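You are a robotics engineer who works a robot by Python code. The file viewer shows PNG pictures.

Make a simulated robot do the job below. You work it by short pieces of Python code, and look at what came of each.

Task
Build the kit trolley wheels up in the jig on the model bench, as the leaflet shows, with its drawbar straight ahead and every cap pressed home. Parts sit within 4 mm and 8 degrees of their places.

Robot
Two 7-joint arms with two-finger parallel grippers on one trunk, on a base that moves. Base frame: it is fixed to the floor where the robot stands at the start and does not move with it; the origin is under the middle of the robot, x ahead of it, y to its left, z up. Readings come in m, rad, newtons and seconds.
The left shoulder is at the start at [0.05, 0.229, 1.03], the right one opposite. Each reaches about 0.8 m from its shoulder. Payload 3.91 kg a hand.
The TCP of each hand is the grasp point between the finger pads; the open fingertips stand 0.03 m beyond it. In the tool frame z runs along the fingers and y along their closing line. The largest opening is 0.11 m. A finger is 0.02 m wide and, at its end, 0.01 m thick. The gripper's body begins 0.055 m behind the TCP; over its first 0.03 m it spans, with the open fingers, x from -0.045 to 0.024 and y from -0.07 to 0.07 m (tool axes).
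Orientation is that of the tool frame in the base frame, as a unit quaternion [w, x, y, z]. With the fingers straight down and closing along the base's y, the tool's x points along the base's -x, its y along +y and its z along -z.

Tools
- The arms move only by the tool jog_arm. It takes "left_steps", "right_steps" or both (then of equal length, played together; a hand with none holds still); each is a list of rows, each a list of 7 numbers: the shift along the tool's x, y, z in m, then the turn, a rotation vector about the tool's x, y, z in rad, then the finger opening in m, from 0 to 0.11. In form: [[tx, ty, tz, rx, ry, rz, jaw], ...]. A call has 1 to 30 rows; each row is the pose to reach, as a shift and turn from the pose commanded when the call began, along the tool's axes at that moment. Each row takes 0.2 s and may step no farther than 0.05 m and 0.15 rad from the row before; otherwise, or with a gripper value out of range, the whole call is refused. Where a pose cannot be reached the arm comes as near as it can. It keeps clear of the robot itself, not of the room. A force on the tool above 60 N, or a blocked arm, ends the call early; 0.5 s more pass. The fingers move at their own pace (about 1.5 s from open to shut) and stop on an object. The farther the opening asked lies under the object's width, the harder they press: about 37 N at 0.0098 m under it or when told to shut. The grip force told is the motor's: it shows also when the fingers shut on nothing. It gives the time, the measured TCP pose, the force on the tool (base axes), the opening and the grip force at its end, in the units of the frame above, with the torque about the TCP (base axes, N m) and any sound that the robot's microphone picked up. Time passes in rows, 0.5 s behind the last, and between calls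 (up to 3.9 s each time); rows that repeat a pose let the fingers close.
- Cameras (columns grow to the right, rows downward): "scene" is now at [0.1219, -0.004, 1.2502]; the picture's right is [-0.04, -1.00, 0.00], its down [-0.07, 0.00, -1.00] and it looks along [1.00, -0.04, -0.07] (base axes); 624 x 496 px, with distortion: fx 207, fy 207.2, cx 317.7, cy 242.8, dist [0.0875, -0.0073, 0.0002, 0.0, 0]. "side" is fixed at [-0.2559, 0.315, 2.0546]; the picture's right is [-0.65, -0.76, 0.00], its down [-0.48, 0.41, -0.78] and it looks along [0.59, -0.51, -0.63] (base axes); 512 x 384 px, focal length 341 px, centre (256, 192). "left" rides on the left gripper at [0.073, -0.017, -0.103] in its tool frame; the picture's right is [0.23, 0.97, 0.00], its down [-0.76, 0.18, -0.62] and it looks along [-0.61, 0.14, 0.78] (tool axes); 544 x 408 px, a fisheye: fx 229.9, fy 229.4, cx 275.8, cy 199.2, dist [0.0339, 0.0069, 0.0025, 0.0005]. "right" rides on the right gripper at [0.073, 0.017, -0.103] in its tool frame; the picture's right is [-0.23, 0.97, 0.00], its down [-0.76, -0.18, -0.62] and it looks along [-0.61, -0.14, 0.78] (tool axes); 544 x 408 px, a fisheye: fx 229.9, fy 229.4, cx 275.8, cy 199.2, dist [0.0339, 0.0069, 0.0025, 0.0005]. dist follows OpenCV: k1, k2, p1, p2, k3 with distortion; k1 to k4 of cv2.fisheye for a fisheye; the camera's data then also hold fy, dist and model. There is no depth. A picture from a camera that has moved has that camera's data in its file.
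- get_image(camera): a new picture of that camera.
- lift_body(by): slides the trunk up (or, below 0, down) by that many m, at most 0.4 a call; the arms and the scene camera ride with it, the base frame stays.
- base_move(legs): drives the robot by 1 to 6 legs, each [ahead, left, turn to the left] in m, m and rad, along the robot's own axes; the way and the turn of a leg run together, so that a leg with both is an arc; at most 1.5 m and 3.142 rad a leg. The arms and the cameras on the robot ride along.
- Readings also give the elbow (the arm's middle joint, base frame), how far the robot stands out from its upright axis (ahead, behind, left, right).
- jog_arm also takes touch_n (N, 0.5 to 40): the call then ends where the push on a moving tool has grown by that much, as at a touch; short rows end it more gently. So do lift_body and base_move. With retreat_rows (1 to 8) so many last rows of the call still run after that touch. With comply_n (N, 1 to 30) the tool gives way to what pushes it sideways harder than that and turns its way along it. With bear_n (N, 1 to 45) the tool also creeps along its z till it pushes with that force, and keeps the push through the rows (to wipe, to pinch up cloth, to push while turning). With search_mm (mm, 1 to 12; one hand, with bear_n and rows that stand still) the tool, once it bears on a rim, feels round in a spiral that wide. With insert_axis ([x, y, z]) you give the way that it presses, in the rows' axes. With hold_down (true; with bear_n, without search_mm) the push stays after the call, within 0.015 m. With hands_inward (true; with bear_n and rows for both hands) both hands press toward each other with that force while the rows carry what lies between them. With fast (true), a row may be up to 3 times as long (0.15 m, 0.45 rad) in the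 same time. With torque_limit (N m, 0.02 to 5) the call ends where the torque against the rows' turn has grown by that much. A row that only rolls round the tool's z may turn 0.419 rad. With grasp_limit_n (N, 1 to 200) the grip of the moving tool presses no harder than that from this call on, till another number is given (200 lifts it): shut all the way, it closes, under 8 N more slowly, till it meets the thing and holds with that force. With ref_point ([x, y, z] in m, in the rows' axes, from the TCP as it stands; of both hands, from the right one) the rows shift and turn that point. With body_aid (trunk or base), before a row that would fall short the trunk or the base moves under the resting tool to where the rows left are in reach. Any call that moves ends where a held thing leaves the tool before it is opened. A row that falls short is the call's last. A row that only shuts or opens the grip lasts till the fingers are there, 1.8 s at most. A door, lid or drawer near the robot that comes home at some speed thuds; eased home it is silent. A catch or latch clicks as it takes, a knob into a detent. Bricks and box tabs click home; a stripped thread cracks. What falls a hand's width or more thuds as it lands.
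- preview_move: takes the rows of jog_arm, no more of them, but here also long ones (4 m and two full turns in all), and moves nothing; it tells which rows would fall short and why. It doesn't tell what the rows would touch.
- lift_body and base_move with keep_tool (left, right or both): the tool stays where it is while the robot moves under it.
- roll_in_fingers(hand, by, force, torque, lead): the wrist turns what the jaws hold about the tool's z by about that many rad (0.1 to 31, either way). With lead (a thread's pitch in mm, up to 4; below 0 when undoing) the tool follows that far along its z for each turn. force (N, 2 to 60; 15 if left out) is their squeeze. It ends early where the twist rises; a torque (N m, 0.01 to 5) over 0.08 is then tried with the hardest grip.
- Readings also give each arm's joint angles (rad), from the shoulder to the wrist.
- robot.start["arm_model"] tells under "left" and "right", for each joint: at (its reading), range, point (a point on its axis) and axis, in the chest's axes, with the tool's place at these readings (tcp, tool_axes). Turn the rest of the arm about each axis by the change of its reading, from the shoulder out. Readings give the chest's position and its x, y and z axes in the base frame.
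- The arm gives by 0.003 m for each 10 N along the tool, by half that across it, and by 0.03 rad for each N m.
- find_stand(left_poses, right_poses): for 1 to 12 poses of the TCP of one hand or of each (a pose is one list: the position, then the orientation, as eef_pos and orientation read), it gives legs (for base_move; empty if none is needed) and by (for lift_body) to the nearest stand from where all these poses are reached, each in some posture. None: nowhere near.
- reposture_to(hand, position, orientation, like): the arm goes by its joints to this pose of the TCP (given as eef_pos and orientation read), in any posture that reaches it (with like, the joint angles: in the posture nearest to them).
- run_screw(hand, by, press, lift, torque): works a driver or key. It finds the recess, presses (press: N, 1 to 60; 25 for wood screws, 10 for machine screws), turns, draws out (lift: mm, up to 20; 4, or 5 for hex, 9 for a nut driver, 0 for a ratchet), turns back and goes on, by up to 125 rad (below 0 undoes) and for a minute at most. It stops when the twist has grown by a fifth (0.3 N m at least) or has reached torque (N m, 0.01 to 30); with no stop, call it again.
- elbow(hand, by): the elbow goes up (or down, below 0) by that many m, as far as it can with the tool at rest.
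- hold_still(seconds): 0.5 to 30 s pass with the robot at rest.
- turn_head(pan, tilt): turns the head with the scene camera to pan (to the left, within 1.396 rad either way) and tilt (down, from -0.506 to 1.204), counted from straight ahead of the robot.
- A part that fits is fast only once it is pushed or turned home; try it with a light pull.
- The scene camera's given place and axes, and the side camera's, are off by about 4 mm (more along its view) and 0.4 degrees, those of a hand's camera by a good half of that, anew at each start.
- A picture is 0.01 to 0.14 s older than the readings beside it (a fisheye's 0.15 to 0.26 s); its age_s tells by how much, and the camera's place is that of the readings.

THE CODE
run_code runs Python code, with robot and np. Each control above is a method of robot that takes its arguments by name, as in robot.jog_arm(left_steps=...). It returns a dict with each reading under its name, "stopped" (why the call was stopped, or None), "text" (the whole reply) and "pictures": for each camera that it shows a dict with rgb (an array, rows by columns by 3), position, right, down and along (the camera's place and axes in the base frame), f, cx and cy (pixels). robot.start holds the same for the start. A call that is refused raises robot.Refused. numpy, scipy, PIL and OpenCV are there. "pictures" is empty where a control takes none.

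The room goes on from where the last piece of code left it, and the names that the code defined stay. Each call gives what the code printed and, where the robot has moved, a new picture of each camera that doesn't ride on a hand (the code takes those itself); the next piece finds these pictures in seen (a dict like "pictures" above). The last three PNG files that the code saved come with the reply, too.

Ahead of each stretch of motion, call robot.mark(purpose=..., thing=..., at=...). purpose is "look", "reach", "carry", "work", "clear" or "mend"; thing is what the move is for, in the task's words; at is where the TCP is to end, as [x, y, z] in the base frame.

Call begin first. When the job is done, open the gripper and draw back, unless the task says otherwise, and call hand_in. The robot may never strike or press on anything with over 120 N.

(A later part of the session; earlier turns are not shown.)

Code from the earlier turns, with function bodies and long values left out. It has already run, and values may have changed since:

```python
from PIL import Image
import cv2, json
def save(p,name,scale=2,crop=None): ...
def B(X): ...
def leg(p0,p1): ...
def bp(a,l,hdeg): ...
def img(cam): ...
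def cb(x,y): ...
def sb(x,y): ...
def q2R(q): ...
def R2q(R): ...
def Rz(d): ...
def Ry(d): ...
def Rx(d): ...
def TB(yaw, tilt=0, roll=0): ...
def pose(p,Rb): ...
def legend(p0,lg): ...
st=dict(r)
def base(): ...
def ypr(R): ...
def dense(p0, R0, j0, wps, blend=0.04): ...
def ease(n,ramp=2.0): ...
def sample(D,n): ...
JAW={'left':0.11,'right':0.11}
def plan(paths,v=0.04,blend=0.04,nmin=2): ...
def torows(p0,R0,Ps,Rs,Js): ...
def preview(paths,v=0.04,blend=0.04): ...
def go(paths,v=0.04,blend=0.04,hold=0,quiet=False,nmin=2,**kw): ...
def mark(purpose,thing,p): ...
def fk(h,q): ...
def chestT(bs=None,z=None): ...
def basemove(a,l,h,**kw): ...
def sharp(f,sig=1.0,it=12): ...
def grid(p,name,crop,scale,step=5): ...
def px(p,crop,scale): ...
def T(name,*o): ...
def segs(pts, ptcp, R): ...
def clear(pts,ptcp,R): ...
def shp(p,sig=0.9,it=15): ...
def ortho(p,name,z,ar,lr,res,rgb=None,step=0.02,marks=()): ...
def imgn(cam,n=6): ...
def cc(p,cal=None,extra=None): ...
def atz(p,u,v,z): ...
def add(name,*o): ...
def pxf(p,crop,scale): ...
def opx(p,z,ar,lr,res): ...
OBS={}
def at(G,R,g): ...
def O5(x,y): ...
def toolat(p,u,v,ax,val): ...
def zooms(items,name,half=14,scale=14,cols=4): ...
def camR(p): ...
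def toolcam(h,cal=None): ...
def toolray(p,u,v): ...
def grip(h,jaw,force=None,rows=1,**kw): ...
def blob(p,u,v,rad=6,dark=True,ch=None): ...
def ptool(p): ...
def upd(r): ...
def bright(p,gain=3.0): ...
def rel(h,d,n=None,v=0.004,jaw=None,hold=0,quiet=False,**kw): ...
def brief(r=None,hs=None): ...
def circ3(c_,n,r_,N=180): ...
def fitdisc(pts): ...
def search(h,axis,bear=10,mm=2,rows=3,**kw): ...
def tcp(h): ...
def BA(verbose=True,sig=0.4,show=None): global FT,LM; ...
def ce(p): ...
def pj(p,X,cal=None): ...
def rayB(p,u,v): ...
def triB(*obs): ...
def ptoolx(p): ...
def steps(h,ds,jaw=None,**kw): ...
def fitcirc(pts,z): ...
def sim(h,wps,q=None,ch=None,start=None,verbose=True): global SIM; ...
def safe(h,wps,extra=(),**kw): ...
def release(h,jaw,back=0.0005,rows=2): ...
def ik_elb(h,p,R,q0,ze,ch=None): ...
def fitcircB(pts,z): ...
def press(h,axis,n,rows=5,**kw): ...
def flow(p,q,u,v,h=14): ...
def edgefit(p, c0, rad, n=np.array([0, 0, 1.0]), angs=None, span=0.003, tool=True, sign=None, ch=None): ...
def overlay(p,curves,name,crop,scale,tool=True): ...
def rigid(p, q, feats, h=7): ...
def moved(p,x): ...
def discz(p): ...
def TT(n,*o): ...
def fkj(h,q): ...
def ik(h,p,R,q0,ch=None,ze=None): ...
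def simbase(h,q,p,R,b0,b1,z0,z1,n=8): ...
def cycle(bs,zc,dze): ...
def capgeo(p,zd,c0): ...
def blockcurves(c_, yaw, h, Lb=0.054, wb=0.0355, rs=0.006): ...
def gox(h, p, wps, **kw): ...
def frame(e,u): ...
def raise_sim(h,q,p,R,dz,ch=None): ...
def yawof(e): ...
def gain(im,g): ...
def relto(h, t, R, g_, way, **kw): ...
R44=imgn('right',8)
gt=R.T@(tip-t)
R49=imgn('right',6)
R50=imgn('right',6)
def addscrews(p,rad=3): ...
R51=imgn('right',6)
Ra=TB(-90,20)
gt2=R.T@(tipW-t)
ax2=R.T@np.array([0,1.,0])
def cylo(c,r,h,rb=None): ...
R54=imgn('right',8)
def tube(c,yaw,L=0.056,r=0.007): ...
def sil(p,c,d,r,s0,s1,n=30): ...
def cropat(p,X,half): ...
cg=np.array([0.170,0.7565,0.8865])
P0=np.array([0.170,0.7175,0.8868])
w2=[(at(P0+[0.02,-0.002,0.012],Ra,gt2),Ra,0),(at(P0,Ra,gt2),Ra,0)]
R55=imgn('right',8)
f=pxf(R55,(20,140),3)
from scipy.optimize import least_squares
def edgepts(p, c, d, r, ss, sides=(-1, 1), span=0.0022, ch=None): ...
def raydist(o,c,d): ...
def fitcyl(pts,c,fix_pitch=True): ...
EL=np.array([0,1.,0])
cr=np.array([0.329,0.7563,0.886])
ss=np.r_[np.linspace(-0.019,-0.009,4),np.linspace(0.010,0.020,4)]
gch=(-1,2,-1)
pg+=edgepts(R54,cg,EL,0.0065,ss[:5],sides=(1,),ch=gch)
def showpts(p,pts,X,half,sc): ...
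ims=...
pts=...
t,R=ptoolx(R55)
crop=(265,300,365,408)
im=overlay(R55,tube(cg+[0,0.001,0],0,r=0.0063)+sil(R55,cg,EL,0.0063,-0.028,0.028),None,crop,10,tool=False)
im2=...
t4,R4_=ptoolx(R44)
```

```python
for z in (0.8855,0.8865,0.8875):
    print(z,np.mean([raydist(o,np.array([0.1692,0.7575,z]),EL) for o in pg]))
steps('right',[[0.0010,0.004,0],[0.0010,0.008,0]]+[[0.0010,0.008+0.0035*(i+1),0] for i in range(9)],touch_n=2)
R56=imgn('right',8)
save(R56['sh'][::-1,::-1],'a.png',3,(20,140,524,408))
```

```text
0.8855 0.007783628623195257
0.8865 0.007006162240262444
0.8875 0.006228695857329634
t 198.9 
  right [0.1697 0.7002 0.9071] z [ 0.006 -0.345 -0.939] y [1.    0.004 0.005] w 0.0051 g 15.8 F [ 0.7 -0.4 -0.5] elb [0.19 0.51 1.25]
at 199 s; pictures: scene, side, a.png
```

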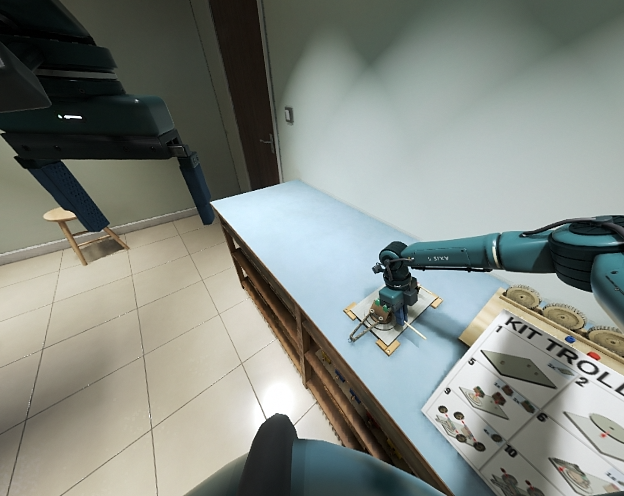

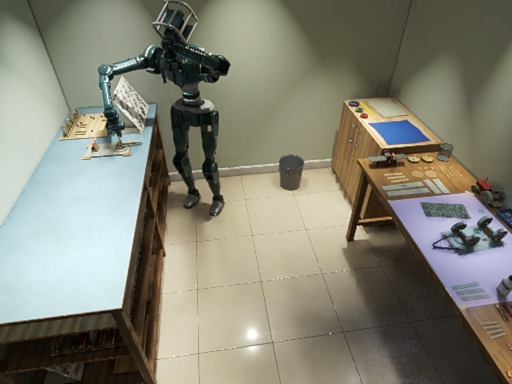

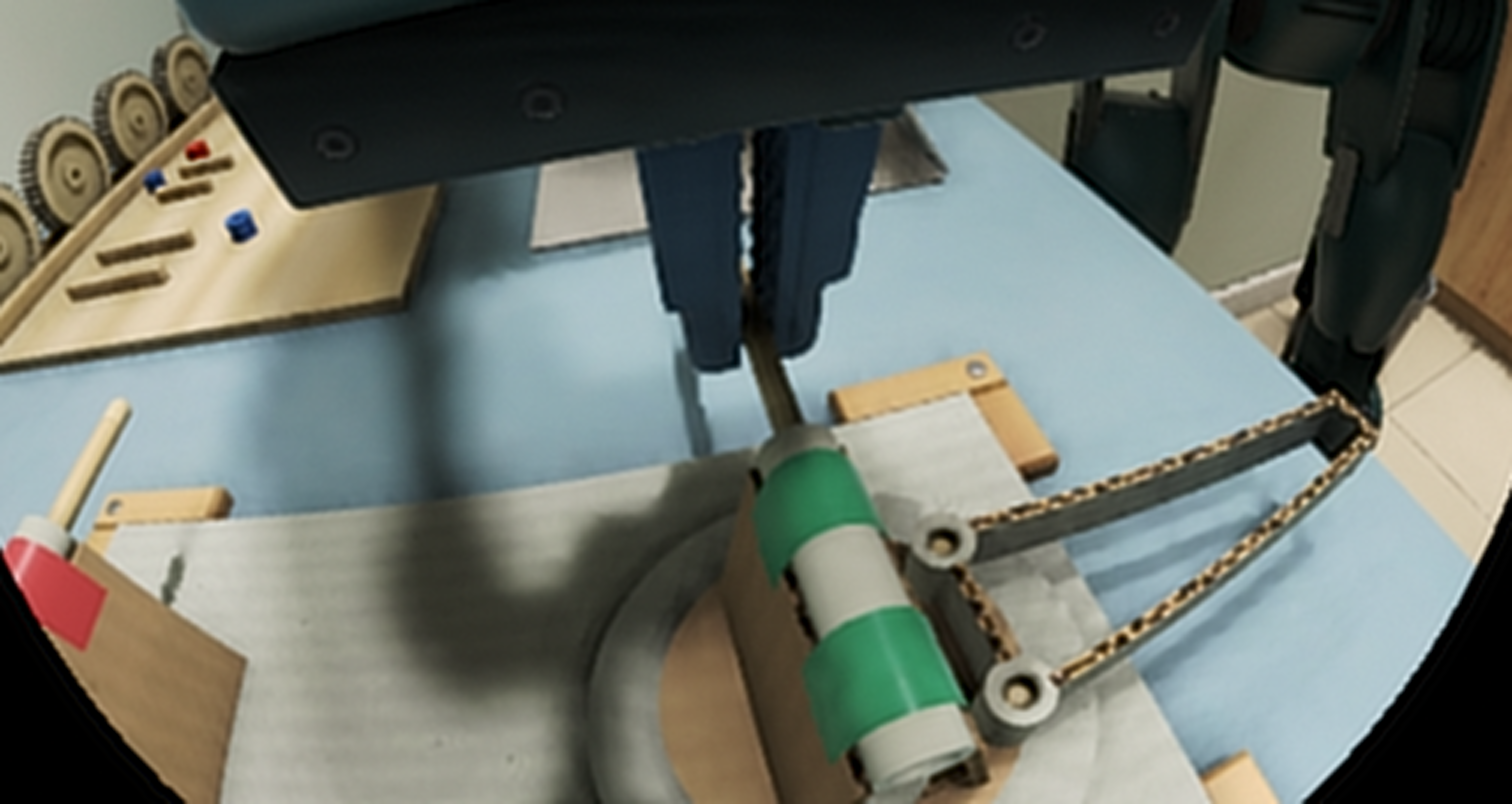

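```python
steps('right',[[0,0.004*(i+1),-0.0001*(i+1)] for i in range(3)],touch_n=2)
release('right',0.020,back=0,rows=1)
t,R=tcp('right');R8_=TB(-90,8)
wps=[(t+[0,-0.03,-0.001],TB(-90,17),0.020),(np.array([0.1695,0.628,0.9075]),R8_,0.020),(np.array([0.171,0.620,0.9075]),R8_,0.010)]
mark('reach','axle',wps[-1][0])
safe('right',wps,v=0.025,blend=0.01)
R57=imgn('right',6)
save(R57['sh'][::-1,::-1],'a.png',3,(20,140,524,408))
```

```text
t 200.0 
  right [0.171  0.7139 0.907 ] z [ 0.006 -0.345 -0.939] y [1.    0.002 0.005] w 0.0051 g 15.6 F [0.  0.  0.4] elb [0.19 0.52 1.24]
t 200.6 
  right [0.1709 0.7139 0.907 ] z [ 0.006 -0.345 -0.939] y [1.    0.002 0.005] w 0.02 g 0.1 F [-0.1  0.3 -0.9] elb [0.19 0.52 1.24]
right err 0.0000 {'leaf': 0.014, 'wall': 0.294, 'back': 0.425, 'bench': 0.125} margin 0.41 q [ 1.55  1.09 -2.15  1.82 -1.71  1.13  0.24] elb [0.22 0.4  1.26]
Traceback (most recent call last):
  File "code125", line 7, in <module>
    safe('right',wps,v=0.025,blend=0.01)
    ~~~~^^^^^^^^^^^^^^^^^^^^^^^^^^^^^^^^
  File "code52", line 18, in safe
    if not SIM['ok']: raise RuntimeError('path not clear')
                      ^^^^^^^^^^^^^^^^^^^^^^^^^^^^^^^^^^^^
RuntimeError: path not clear
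at 201 s; pictures: scene, side
```

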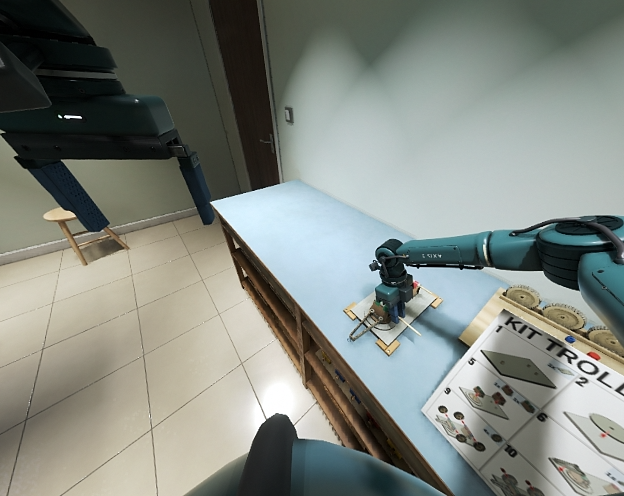

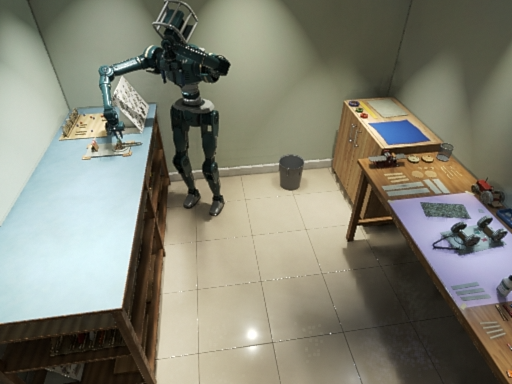

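```python
t,R=tcp('right')
wps=[(np.array([0.1705,0.632,0.9055]),Ra,0.020),(np.array([0.172,0.624,0.9055]),Ra,0.010)]
safe('right',wps,v=0.025,blend=0.01)
R57=imgn('right',6)
save(R57['sh'][::-1,::-1],'a.png',3,(20,140,524,408))
```

```text
right err 0.0000 {'leaf': 0.03, 'wall': 0.294, 'back': 0.429, 'bench': 0.124} margin 0.41 q [ 1.53  0.94 -2.16  1.67 -1.58  1.3   0.21] elb [0.21 0.45 1.26]
t 202.3 
  right [0.1704 0.6236 0.9046] z [-0.004 -0.341 -0.94 ] y [ 1.     0.    -0.005] w 0.0095 g 0.1 F [-0.5 -0.3 -0.7] elb [0.21 0.45 1.26]
at 202 s; pictures: scene, side, a.png
```

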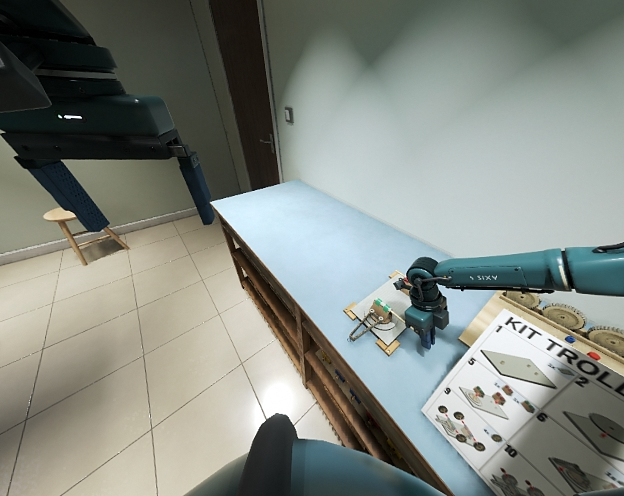

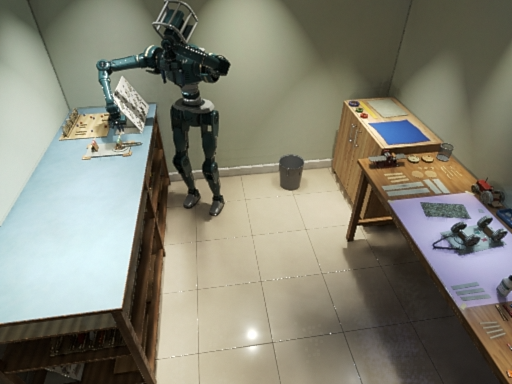

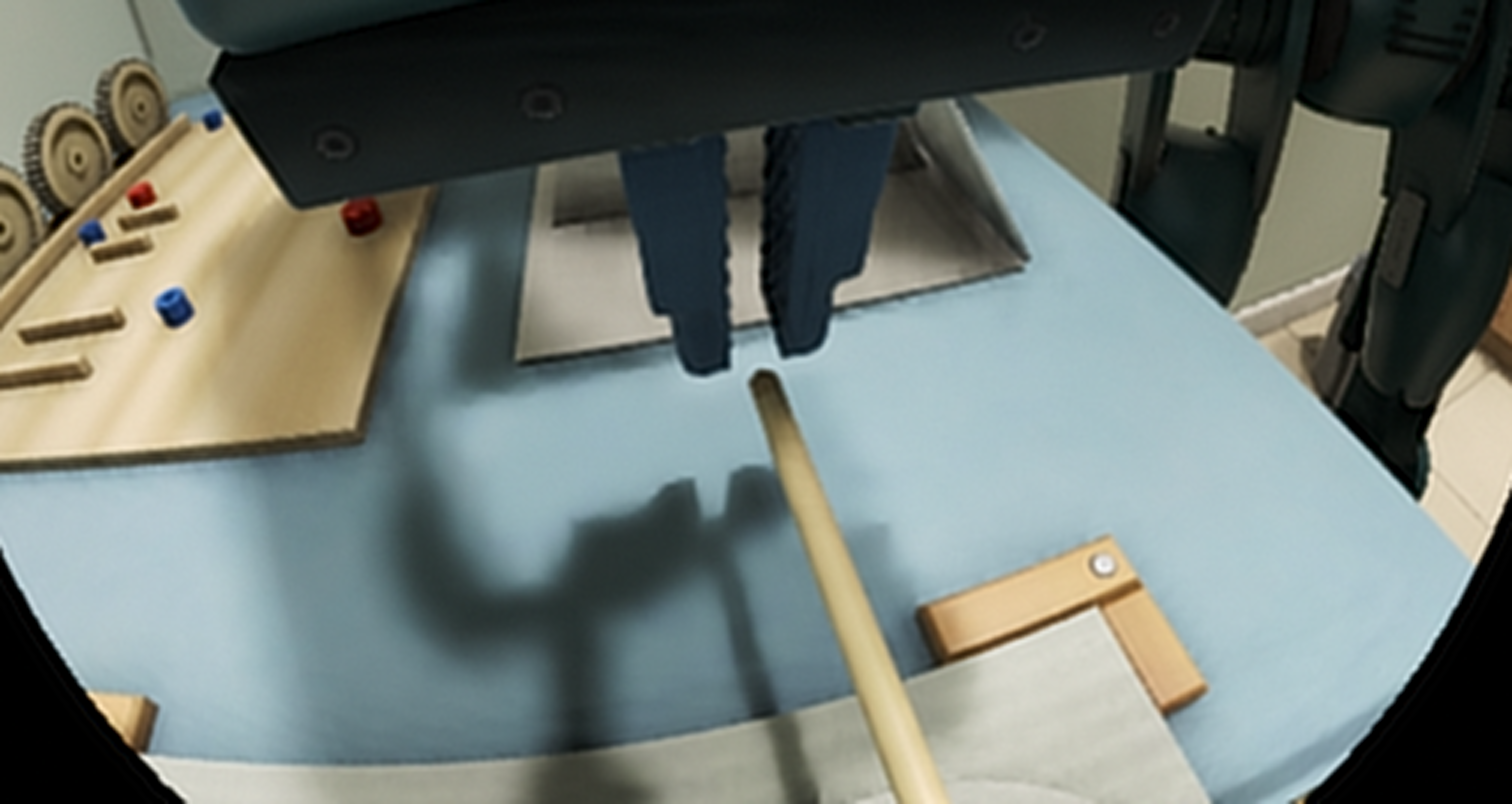

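```python
f=pxf(R57,(20,140),3)
add('sFR',f(1103,565));add('b1',f(172,298));add('red1',f(360,207));add('w3',f(77,158));add('w4',f(141,107));add('red2',f(140,189))
BA(show=['sFR'])
t,R=ptoolx(R57);tail=atz(*f(763,374),0.8835);print(t,tail,atz(*f(915,795),0.885),R.T@(tail-t))
zc=(R.T@(tail-t))[2]-0.003
gc=np.array([0.010,-0.004,zc]);c0=t+R@gc;print(c0)
end=np.array([0.1692,0.6903,0.8875])
s0=np.array([tail[0],tail[1]-0.002,0.8835])
way=[((c0+s0)/2+[0,-0.001,0],R),(s0,R)]+[(s0+(end-s0)*k+[0,0,0.004*(np.sqrt(k)-k)],TB(-90,20-15*k)) for k in np.linspace(0,1,13)[1:]]
sim('right',[(at(p,Rw,gc),Rw,0) for p,Rw in way]);assert SIM['ok']
mark('work','axle',at(end,way[-1][1],gc));JAW['right']=0.0
relto('right',t,R,gc,way,touch_n=3)
R58=imgn('right',6)
save(R58['sh'][::-1,::-1],'a.png',3,(20,140,524,408))
```

```text
right [ 0.6  2.9 -2.6 -2.5 -0.3 -2.2] +- [0.2 0.5 0.5 1.2 1.  0.9]
sFR      [0.0985 0.6735 0.8268] [0.3 0.3 0.7] [0.4, 0.2, 0.2, 0.2, 0.4, 0.3, 0.2, 0.1]
[0.1705 0.6233 0.9043] [0.1713 0.6356 0.8835] [0.1714 0.715  0.885 ] [0.0187 0.0008 0.0153]
[0.1664 0.6285 0.8893]
right err 0.0000 {'leaf': 0.028, 'wall': 0.294, 'back': 0.429, 'bench': 0.119} margin 0.42 q [ 1.49  0.94 -2.08  1.65 -1.65  1.09  0.22] elb [0.21 0.45 1.25]
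t 203.8 ["stopped in row 5 (right hand): the force on the tool changed by as much as was asked; the commanded pose now lies on the row's line, as far along as the tool got"]
  right [0.1758 0.6317 0.8996] z [ 0.003 -0.316 -0.949] y [ 1.    -0.001  0.004] w 0.0002 g 27.5 F [-0.4  0.3 -0.3] elb [0.21 0.45 1.26]
at 204 s; pictures: scene, side, a.png
```

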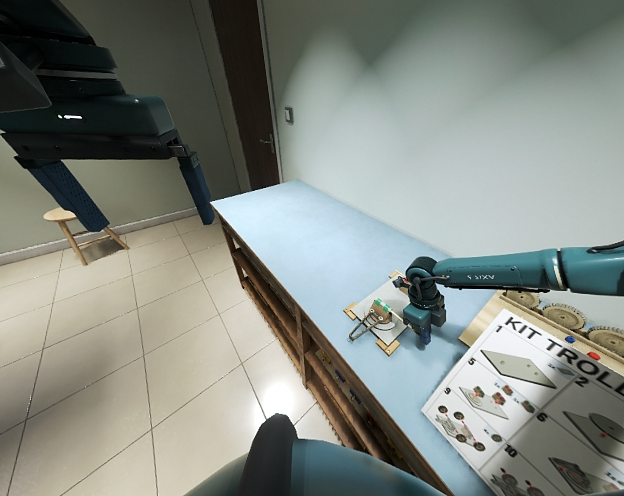

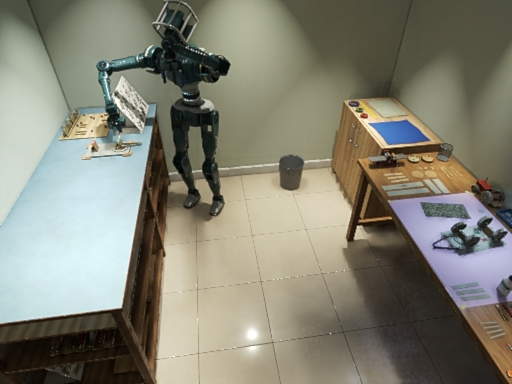

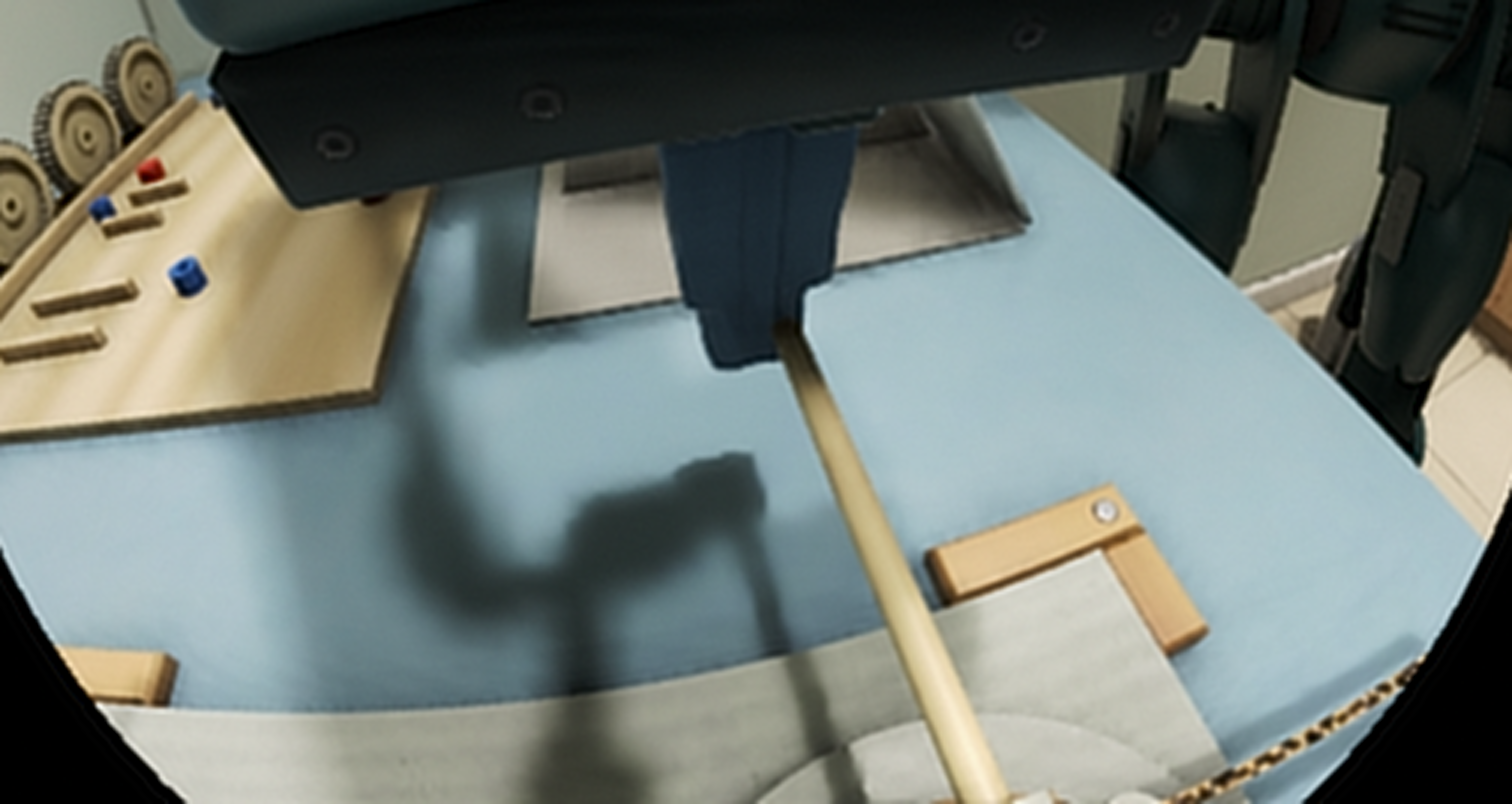

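```python
f=pxf(R58,(20,140),3)
add('sFR',f(1105,511));add('b1',f(185,267));add('w3',f(87,134));add('w4',f(149,85));add('red2',f(149,164));add('w2',f(10,205))
BA(show=['sFR'])
t,R=ptoolx(R58);gc=toolat(*f(786,323),0,0.0105);s0=t+R@gc;print(gc,s0)
gc=np.array([0.010,-0.005,0.0145]);s0=t+R@gc;print(s0)
end=np.array([0.1692,0.6903,s0[2]+0.007])
way=[(s0+(end-s0)*k+[0,0,0.007*(k**0.55-k)],TB(-90,18.4-16*k**0.8)) for k in np.linspace(0,1,15)[1:]]
sim('right',[(at(p,Rw,gc),Rw,0) for p,Rw in way]);assert SIM['ok']
relto('right',t,R,gc,way,touch_n=4)
R59=imgn('right',6)
save(R59['sh'][::-1,::-1],'a.png',3,(20,140,524,408))
```

```text
right [ 0.6  3.  -2.6 -2.5 -0.3 -2.3] +- [0.2 0.5 0.5 1.2 1.  0.9]
sFR      [0.0985 0.6735 0.8269] [0.3 0.3 0.7] [0.2, 0.2, 0.2, 0.3, 0.3, 0.2, 0.1, 0.1]
[ 0.0105 -0.0057  0.0119] [0.1701 0.6388 0.8841]
[0.1709 0.6375 0.8818]
right err 0.0000 {'leaf': 0.028, 'wall': 0.294, 'back': 0.428, 'bench': 0.119} margin 0.44 q [ 1.5   0.98 -2.07  1.68 -1.68  1.06  0.22] elb [0.21 0.44 1.25]
t 205.3 ["stopped in row 5 (right hand): the force on the tool changed by as much as was asked; the commanded pose now lies on the row's line, as far along as the tool got"]
  right [0.176  0.64   0.9044] z [-0.002 -0.209 -0.978] y [ 1.     0.    -0.002] w 0.0002 g 27.4 F [ 0.7 -0.5  0.7] elb [0.21 0.43 1.26]
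at 205 s; pictures: scene, side, a.png
```

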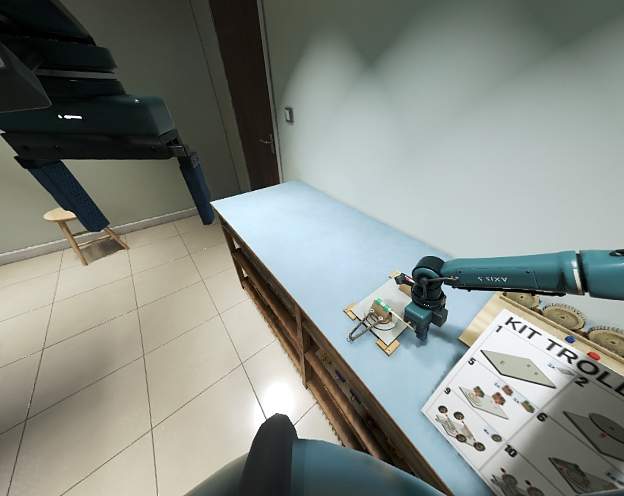

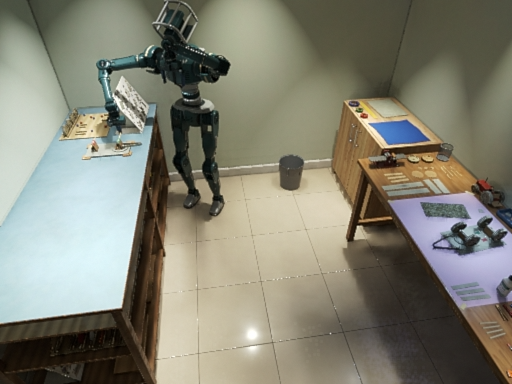

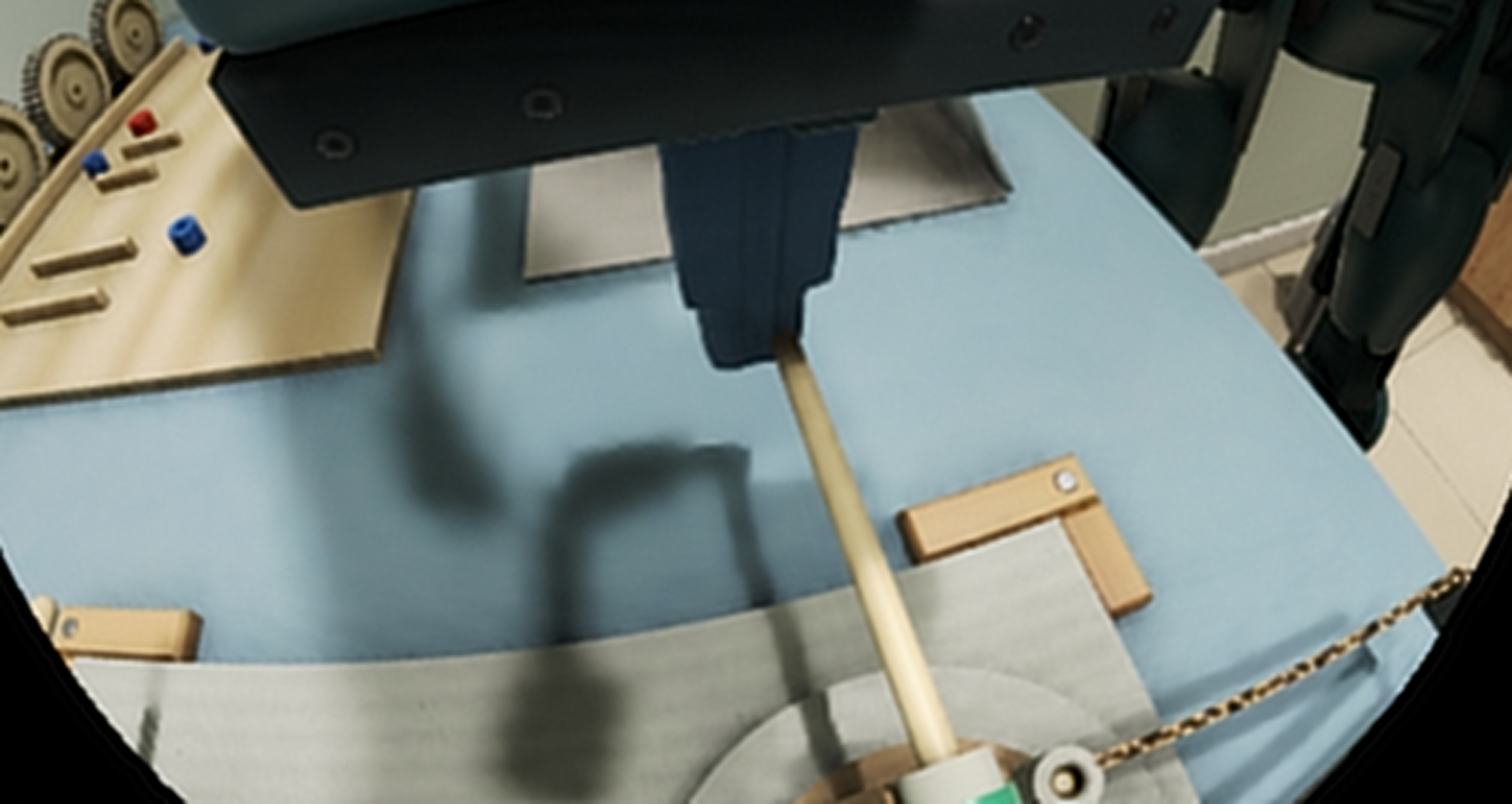

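```python
f=pxf(R59,(20,140),3)
add('sFR',f(1066,481));add('b1',f(184,228));add('w3',f(78,90));add('w4',f(136,34));add('red2',f(141,117));add('sBR',f(70,628))
BA(show=['sFR'])
t,R=ptoolx(R59);gc=toolat(*f(786,339),0,0.0105);s0=t+R@gc;print(gc,s0)
print('tube end',atz(*f(945,757),0.8925),'peg',atz(*f(1065,782),0.853),atz(*pxf(R55,(20,140),3)(1013,713),0.853),atz(*pxf(R56,(20,140),3)(943,546),0.853))
print('plate corner',atz(*f(1059,520),0.830),atz(*pxf(R58,(20,140),3)(1099,550),0.830),atz(*pxf(R57,(20,140),3)(1097,609),0.830),atz(*pxf(R55,(20,140),3)(1017,492),0.830))
S59=imgn('scene',10);save(S59['rgb'],'a.png',10,(335,270,455,360))
```

```text
right [ 0.6  2.9 -2.7 -2.7 -0.2 -2.3] +- [0.2 0.5 0.5 1.2 1.  0.9]
sFR      [0.0984 0.6735 0.8269] [0.3 0.3 0.7] [0.2, 0.2, 0.3, 0.3, 0.3, 0.1, 0.1, 0.2]
[ 0.0105 -0.0061  0.019 ] [0.1696 0.6462 0.8824]
tube end [0.1706 0.73   0.8925] peg [0.1424 0.7417 0.853 ] [0.1415 0.7406 0.853 ] [0.1413 0.7423 0.853 ]
plate corner [0.1074 0.6839 0.83  ] [0.1076 0.6835 0.83  ] [0.1078 0.6841 0.83  ] [0.107  0.6837 0.83  ]
at 205 s; pictures: a.png
```

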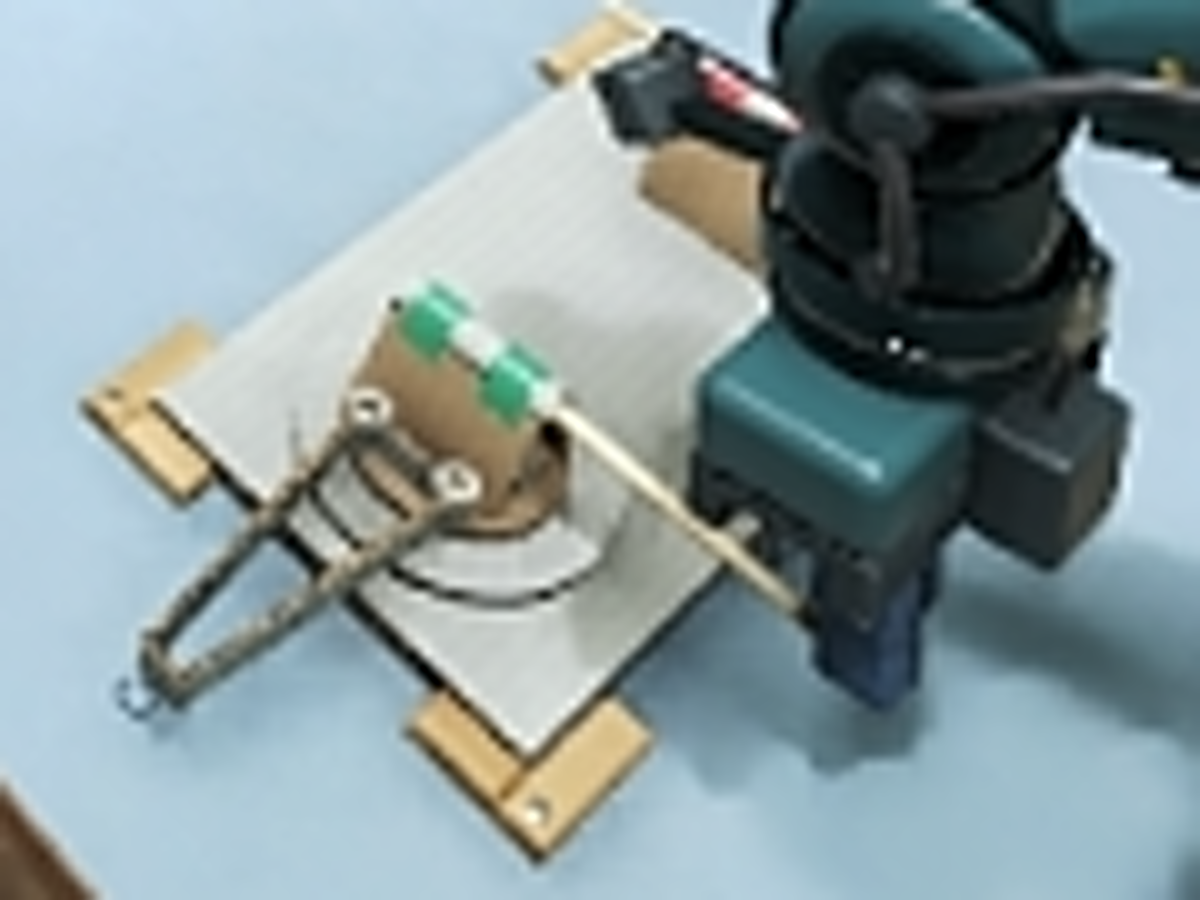

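```python
gc=np.array([0.010,-0.005,0.020]);s0=t+R@gc;print(s0)
end=np.array([0.1692,0.6903,s0[2]+0.003])
def mk(tl): 
    ks=[0,0.02,0.06,0.12,0.2,0.3,0.4,0.5,0.6,0.7,0.8,0.9,1]
    return [(s0+(end-s0)*k+[0,0,0.003*(k**0.55-k)],TB(-90,np.interp(k,[0,0.06,0.3,1],tl))) for k in ks]
for tl in ([9,4,0,-2],[8,2,-1,-2]):
    way=mk(tl);sim('right',[(at(p,Rw,gc),Rw,0) for p,Rw in way])
```

```text
[0.1707 0.6455 0.8814]
right err 0.0000 {'leaf': 0.014, 'wall': 0.294, 'back': 0.425, 'bench': 0.123} margin 0.46 q [ 1.49  1.03 -2.07  1.73 -1.73  0.99  0.24] elb [0.21 0.42 1.25]
right err 0.0000 {'leaf': 0.012, 'wall': 0.294, 'back': 0.425, 'bench': 0.123} margin 0.46 q [ 1.49  1.03 -2.07  1.73 -1.73  0.99  0.24] elb [0.21 0.42 1.25]
at 205 s; pictures: none, as the robot has not moved
```

```python
def RY(d): 
    c_,s_=np.cos(np.radians(d)),np.sin(np.radians(d));return np.array([[c_,0,s_],[0,1,0],[-s_,0,c_]])
for ph in (-10,-15,-20,10):
    way=[(p,RY(ph*min(1,(i+1)/4))@Rw) for i,(p,Rw) in enumerate(mk([10,4,0,-2]))]
    print(ph,way[-1][1][:,2]);sim('right',[(at(p,Rw,gc),Rw,0) for p,Rw in way])
q2=raise_sim('right',np.array(st['right_joint angles']),t,R,0.025)
sim('right',[(at(p,Rw,gc),Rw,0) for p,Rw in mk([9,4,0,-2])],q=q2)
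```

```text
-10 [ 0.1735  0.0349 -0.9842]
right err 0.0000 {'leaf': 0.023, 'wall': 0.294, 'back': 0.425, 'bench': 0.115} margin 0.42 q [ 1.51  0.99 -2.12  1.83 -1.98  1.05  0.48] elb [0.21 0.43 1.26]
-15 [ 0.2587  0.0349 -0.9653]
right err 0.0000 {'leaf': 0.025, 'wall': 0.294, 'back': 0.426, 'bench': 0.11} margin 0.40 q [ 1.52  0.96 -2.14  1.86 -2.09  1.1   0.59] elb [0.21 0.44 1.26]
-20 [ 0.3418  0.0349 -0.9391]
right err 0.0000 {'leaf': 0.026, 'wall': 0.294, 'back': 0.426, 'bench': 0.104} margin 0.37 q [ 1.51  0.93 -2.17  1.89 -2.19  1.16  0.7 ] elb [0.21 0.45 1.25]
10 [-0.1735  0.0349 -0.9842]
right err 0.0000 {'leaf': 0.011, 'wall': 0.294, 'back': 0.413, 'bench': 0.113} margin 0.46 q [ 1.45  1.04 -2.02  1.61 -1.46  0.98 -0.02] elb [0.21 0.42 1.25]
right err 0.0000 {'leaf': 0.022, 'wall': 0.294, 'back': 0.425, 'bench': 0.123} margin 0.23 q [ 1.65  0.97 -2.29  1.73 -1.65  0.88  0.26] elb [0.21 0.44 1.28]
at 205 s; pictures: none, as the robot has not moved
```

```python
way=[(p+[-0.002*min(1,(i+1)/2)*(1-i/12),0,0],RY(-10*min(1,(i+1)/4))@Rw) for i,(p,Rw) in enumerate(mk([9,3,0,-2]))]
way[-1]=(way[-1][0]+[-0.001,0,0],way[-1][1])
sim('right',[(at(p,Rw,gc),Rw,0) for p,Rw in way]);assert SIM['ok']
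mark('work','axle',at(*way[-1],gc))
relto('right',t,R,gc,way,touch_n=4)
R60=imgn('right',6)
save(R60['sh'][::-1,::-1],'a.png',3,(20,140,524,408))
```

```text
right err 0.0000 {'leaf': 0.021, 'wall': 0.294, 'back': 0.425, 'bench': 0.115} margin 0.42 q [ 1.51  0.99 -2.12  1.83 -1.98  1.05  0.49] elb [0.21 0.43 1.26]
t 207.2 ["stopped in row 7 (right hand): the force on the tool changed by as much as was asked; the commanded pose now lies on the row's line, as far along as the tool got"]
  right [0.1702 0.6439 0.9041] z [ 0.179 -0.001 -0.984] y [ 0.984 -0.002  0.179] w 0.0002 g 28.0 F [ 0.3 -1.1 -0.2] elb [0.22 0.41 1.26]
at 207 s; pictures: scene, side, a.png
```

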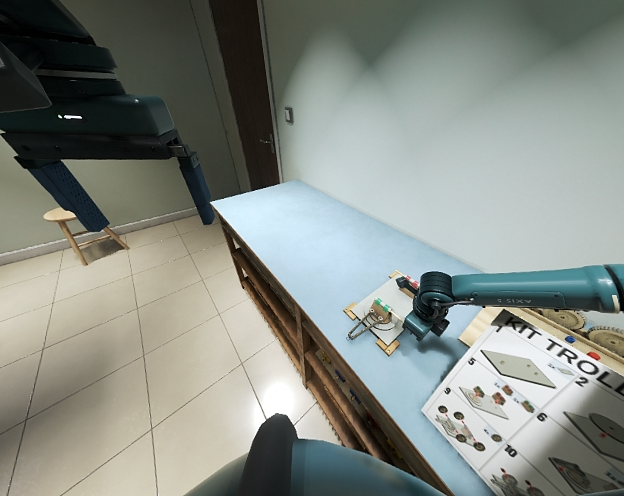

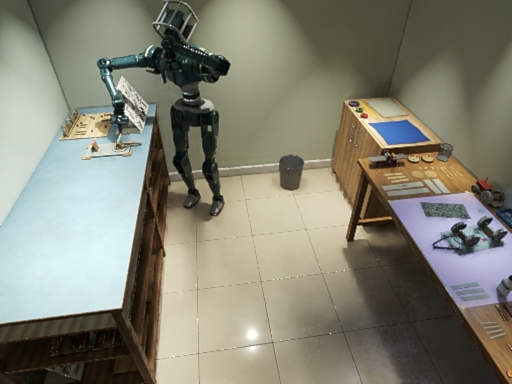

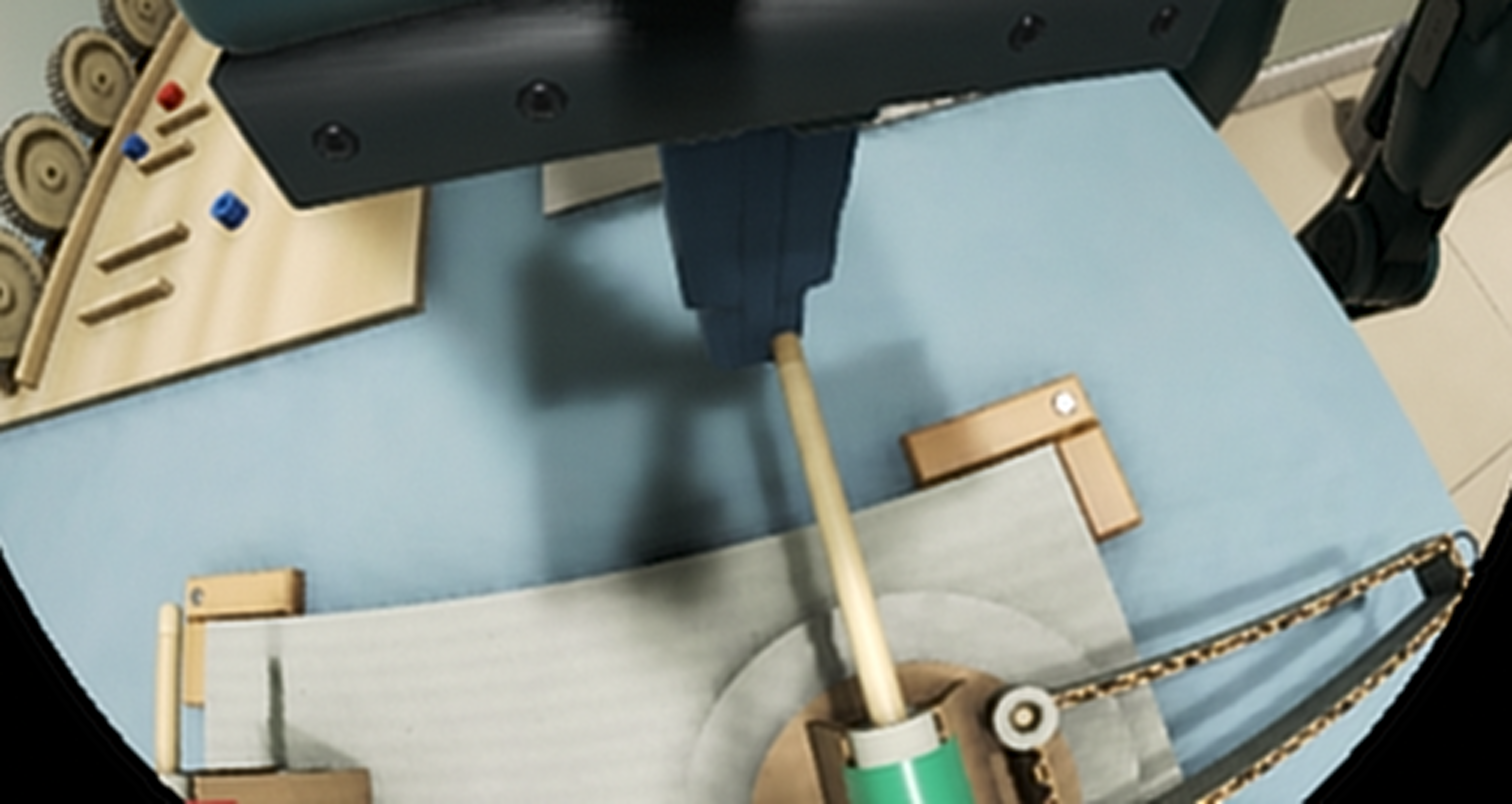

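```python
f=pxf(R60,(20,140),3)
add('sFR',f(1064,402));add('b1',f(227,202));add('w2',f(52,173));add('w3',f(101,79));add('red2',f(167,90));add('sBR',f(197,597))
BA(show=['sFR','w2','w3'])
t,R=ptoolx(R60);g_=toolat(*f(786,337),0,0.0105);s0=t+R@g_;print(g_,s0)
print('tube end',atz(*f(890,722),0.8925),'peg',atz(*f(1025,717),0.853))
print('plate corner',atz(*f(1053,446),0.830),atz(*f(204,623),0.830))
print('axle',atz(*f(883,705),0.886),atz(*f(797,380),0.8845))
S60=imgn('scene',10)
Image.fromarray(np.hstack([cv2.resize(p['rgb'][275:355,338:420],None,fx=10,fy=10,interpolation=cv2.INTER_CUBIC) for p in (S59,S60)])).save('a.png')
print(st['text'][:1500])
```

```text
right [ 0.6  2.8 -2.6 -2.7  0.  -2.4] +- [0.2 0.5 0.5 1.2 1.  0.9]
sFR      [0.0985 0.6734 0.8269] [0.3 0.3 0.7] [0.2, 0.3, 0.3, 0.2, 0.1, 0.1, 0.2, 0.4]
w2       [0.561  0.4325 0.8656] [0.5 0.4 0.7] [0.1, 0.4, 0.3, 0.7, 0.1, 0.2, 0.5, 0.2]
w3       [0.5605 0.3456 0.866 ] [0.6 0.5 0.8] [0.4, 0.4, 0.6, 0.2, 0.5, 0.3, 0.2, 0.4]
[ 0.0105 -0.0061  0.0182] [0.1674 0.6551 0.8843]
tube end [0.1692 0.7301 0.8925] peg [0.1428 0.7428 0.853 ]
plate corner [0.1079 0.6842 0.83  ] [0.3833 0.6837 0.83  ]
axle [0.1696 0.7276 0.886 ] [0.1678 0.665  0.8845]
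time_s: 207.2
left_eef_pos: [1.4712, -0.5623, 1.3219]
left_orientation: [-0.001, 0.856, -0.517, 0.001]
left_force: [0.6, 0.0, 0.1]
left_ft_torque: [0.0, 0.0, 0.01]
left_width: 0.1101
left_grasp_force: 0.1
left_joint angles: [2.0, 0.674, -1.34, 1.773, 2.035, -1.965, 1.236]
left_elbow: [1.2983, -0.7733, 1.3882]
right_eef_pos: [1.901, -0.3266, 0.9051]
right_orientation: [0.025, 0.278, 0.956, 0.086]
right_force: [1.1, -0.3, -0.2]
right_ft_torque: [-0.01, 0.0, -0.01]
right_width: 0.0002
right_grasp_force: 28.0
right_joint angles: [1.508, 1.073, -2.131, 1.909, -2.021, 1.084, 0.494]
right_elbow: [2.1269, -0.415, 1.2601]
right joints allow a turn about the tool's z of: [2.618, -3.491]
trunk travel left (down, up): [-0.498, 0.005]
robot x, y, heading: [1.7881, -0.8296, 2.051]
stands out: [0.482, 0.295, 0.473, 0.564]
chest position: [1.787, -0.8324, 1.2772]
chest axes: [[-0.464, 0.8858, 0.0002], [-0.8858, -0.464, 0.0001], [0.0002, -0.0001, 1.0]]
head pan, tilt: [-0.148, 0.649]
stopped in row 7 (right hand): the force on the tool changed by as much as was asked; the commanded pose now lies on the row's line, as far along as the tool got
at 207 s; pictures: a.png
```

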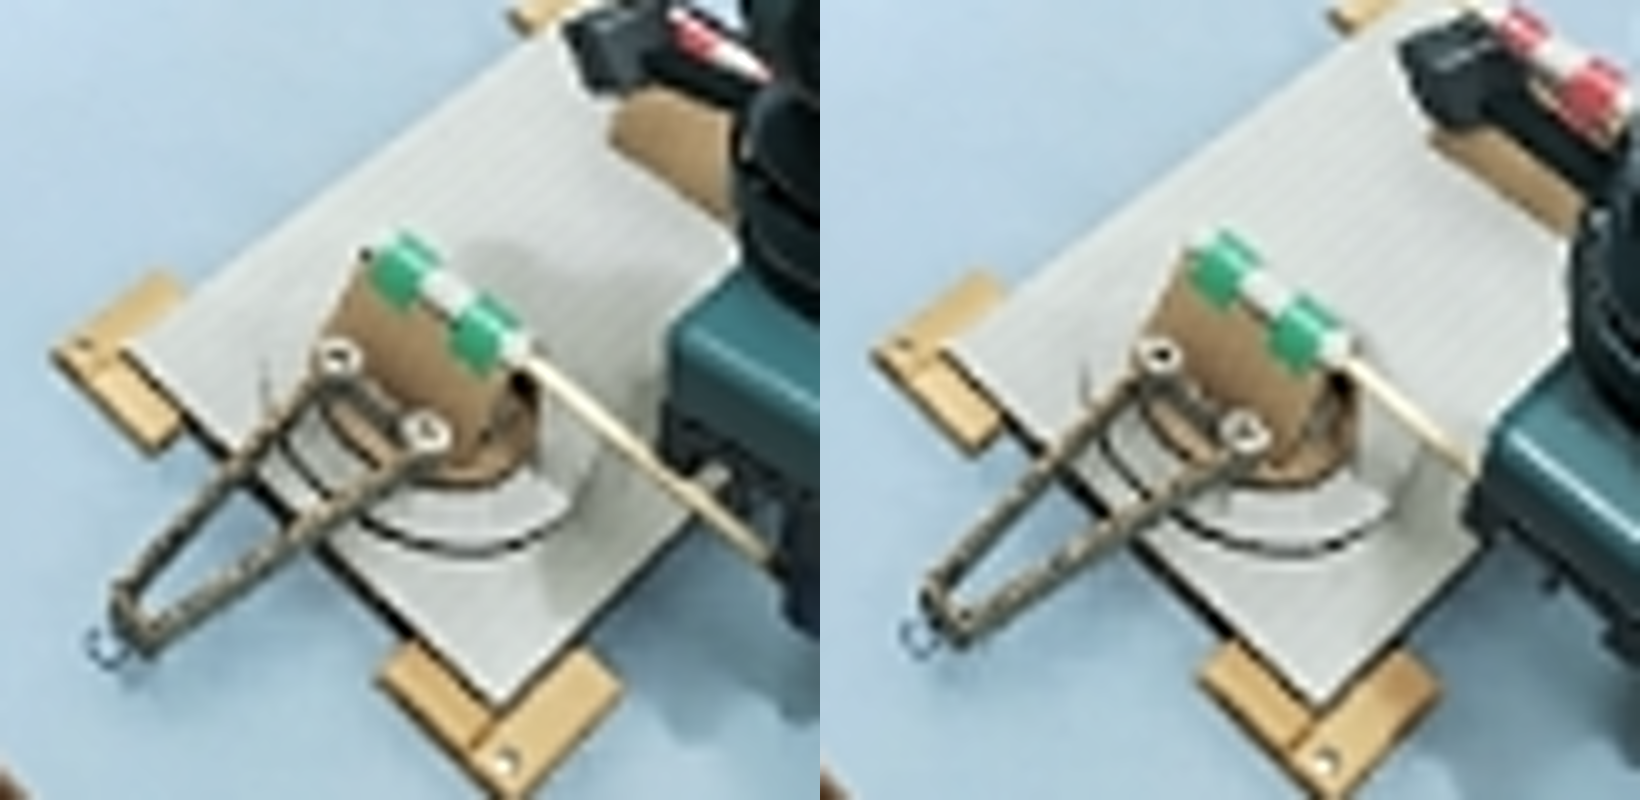

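```python
steps('right',[[0,0.0352*(i+1)/9,0.001*(i+1)/9] for i in range(9)],touch_n=4)
R61=imgn('right',6)
save(R61['sh'][::-1,::-1],'a.png',3,(20,140,524,408))
```

```text
t 208.2 ["stopped in row 2 (right hand): the force on the tool changed by as much as was asked; the commanded pose now lies on the row's line, as far along as the tool got"]
  right [0.1705 0.6442 0.9037] z [ 0.171  0.005 -0.985] y [ 0.985 -0.002  0.171] w 0.0002 g 27.5 F [-0.5 -1.6  1.3] elb [0.21 0.41 1.25]
at 208 s; pictures: scene, side, a.png
```

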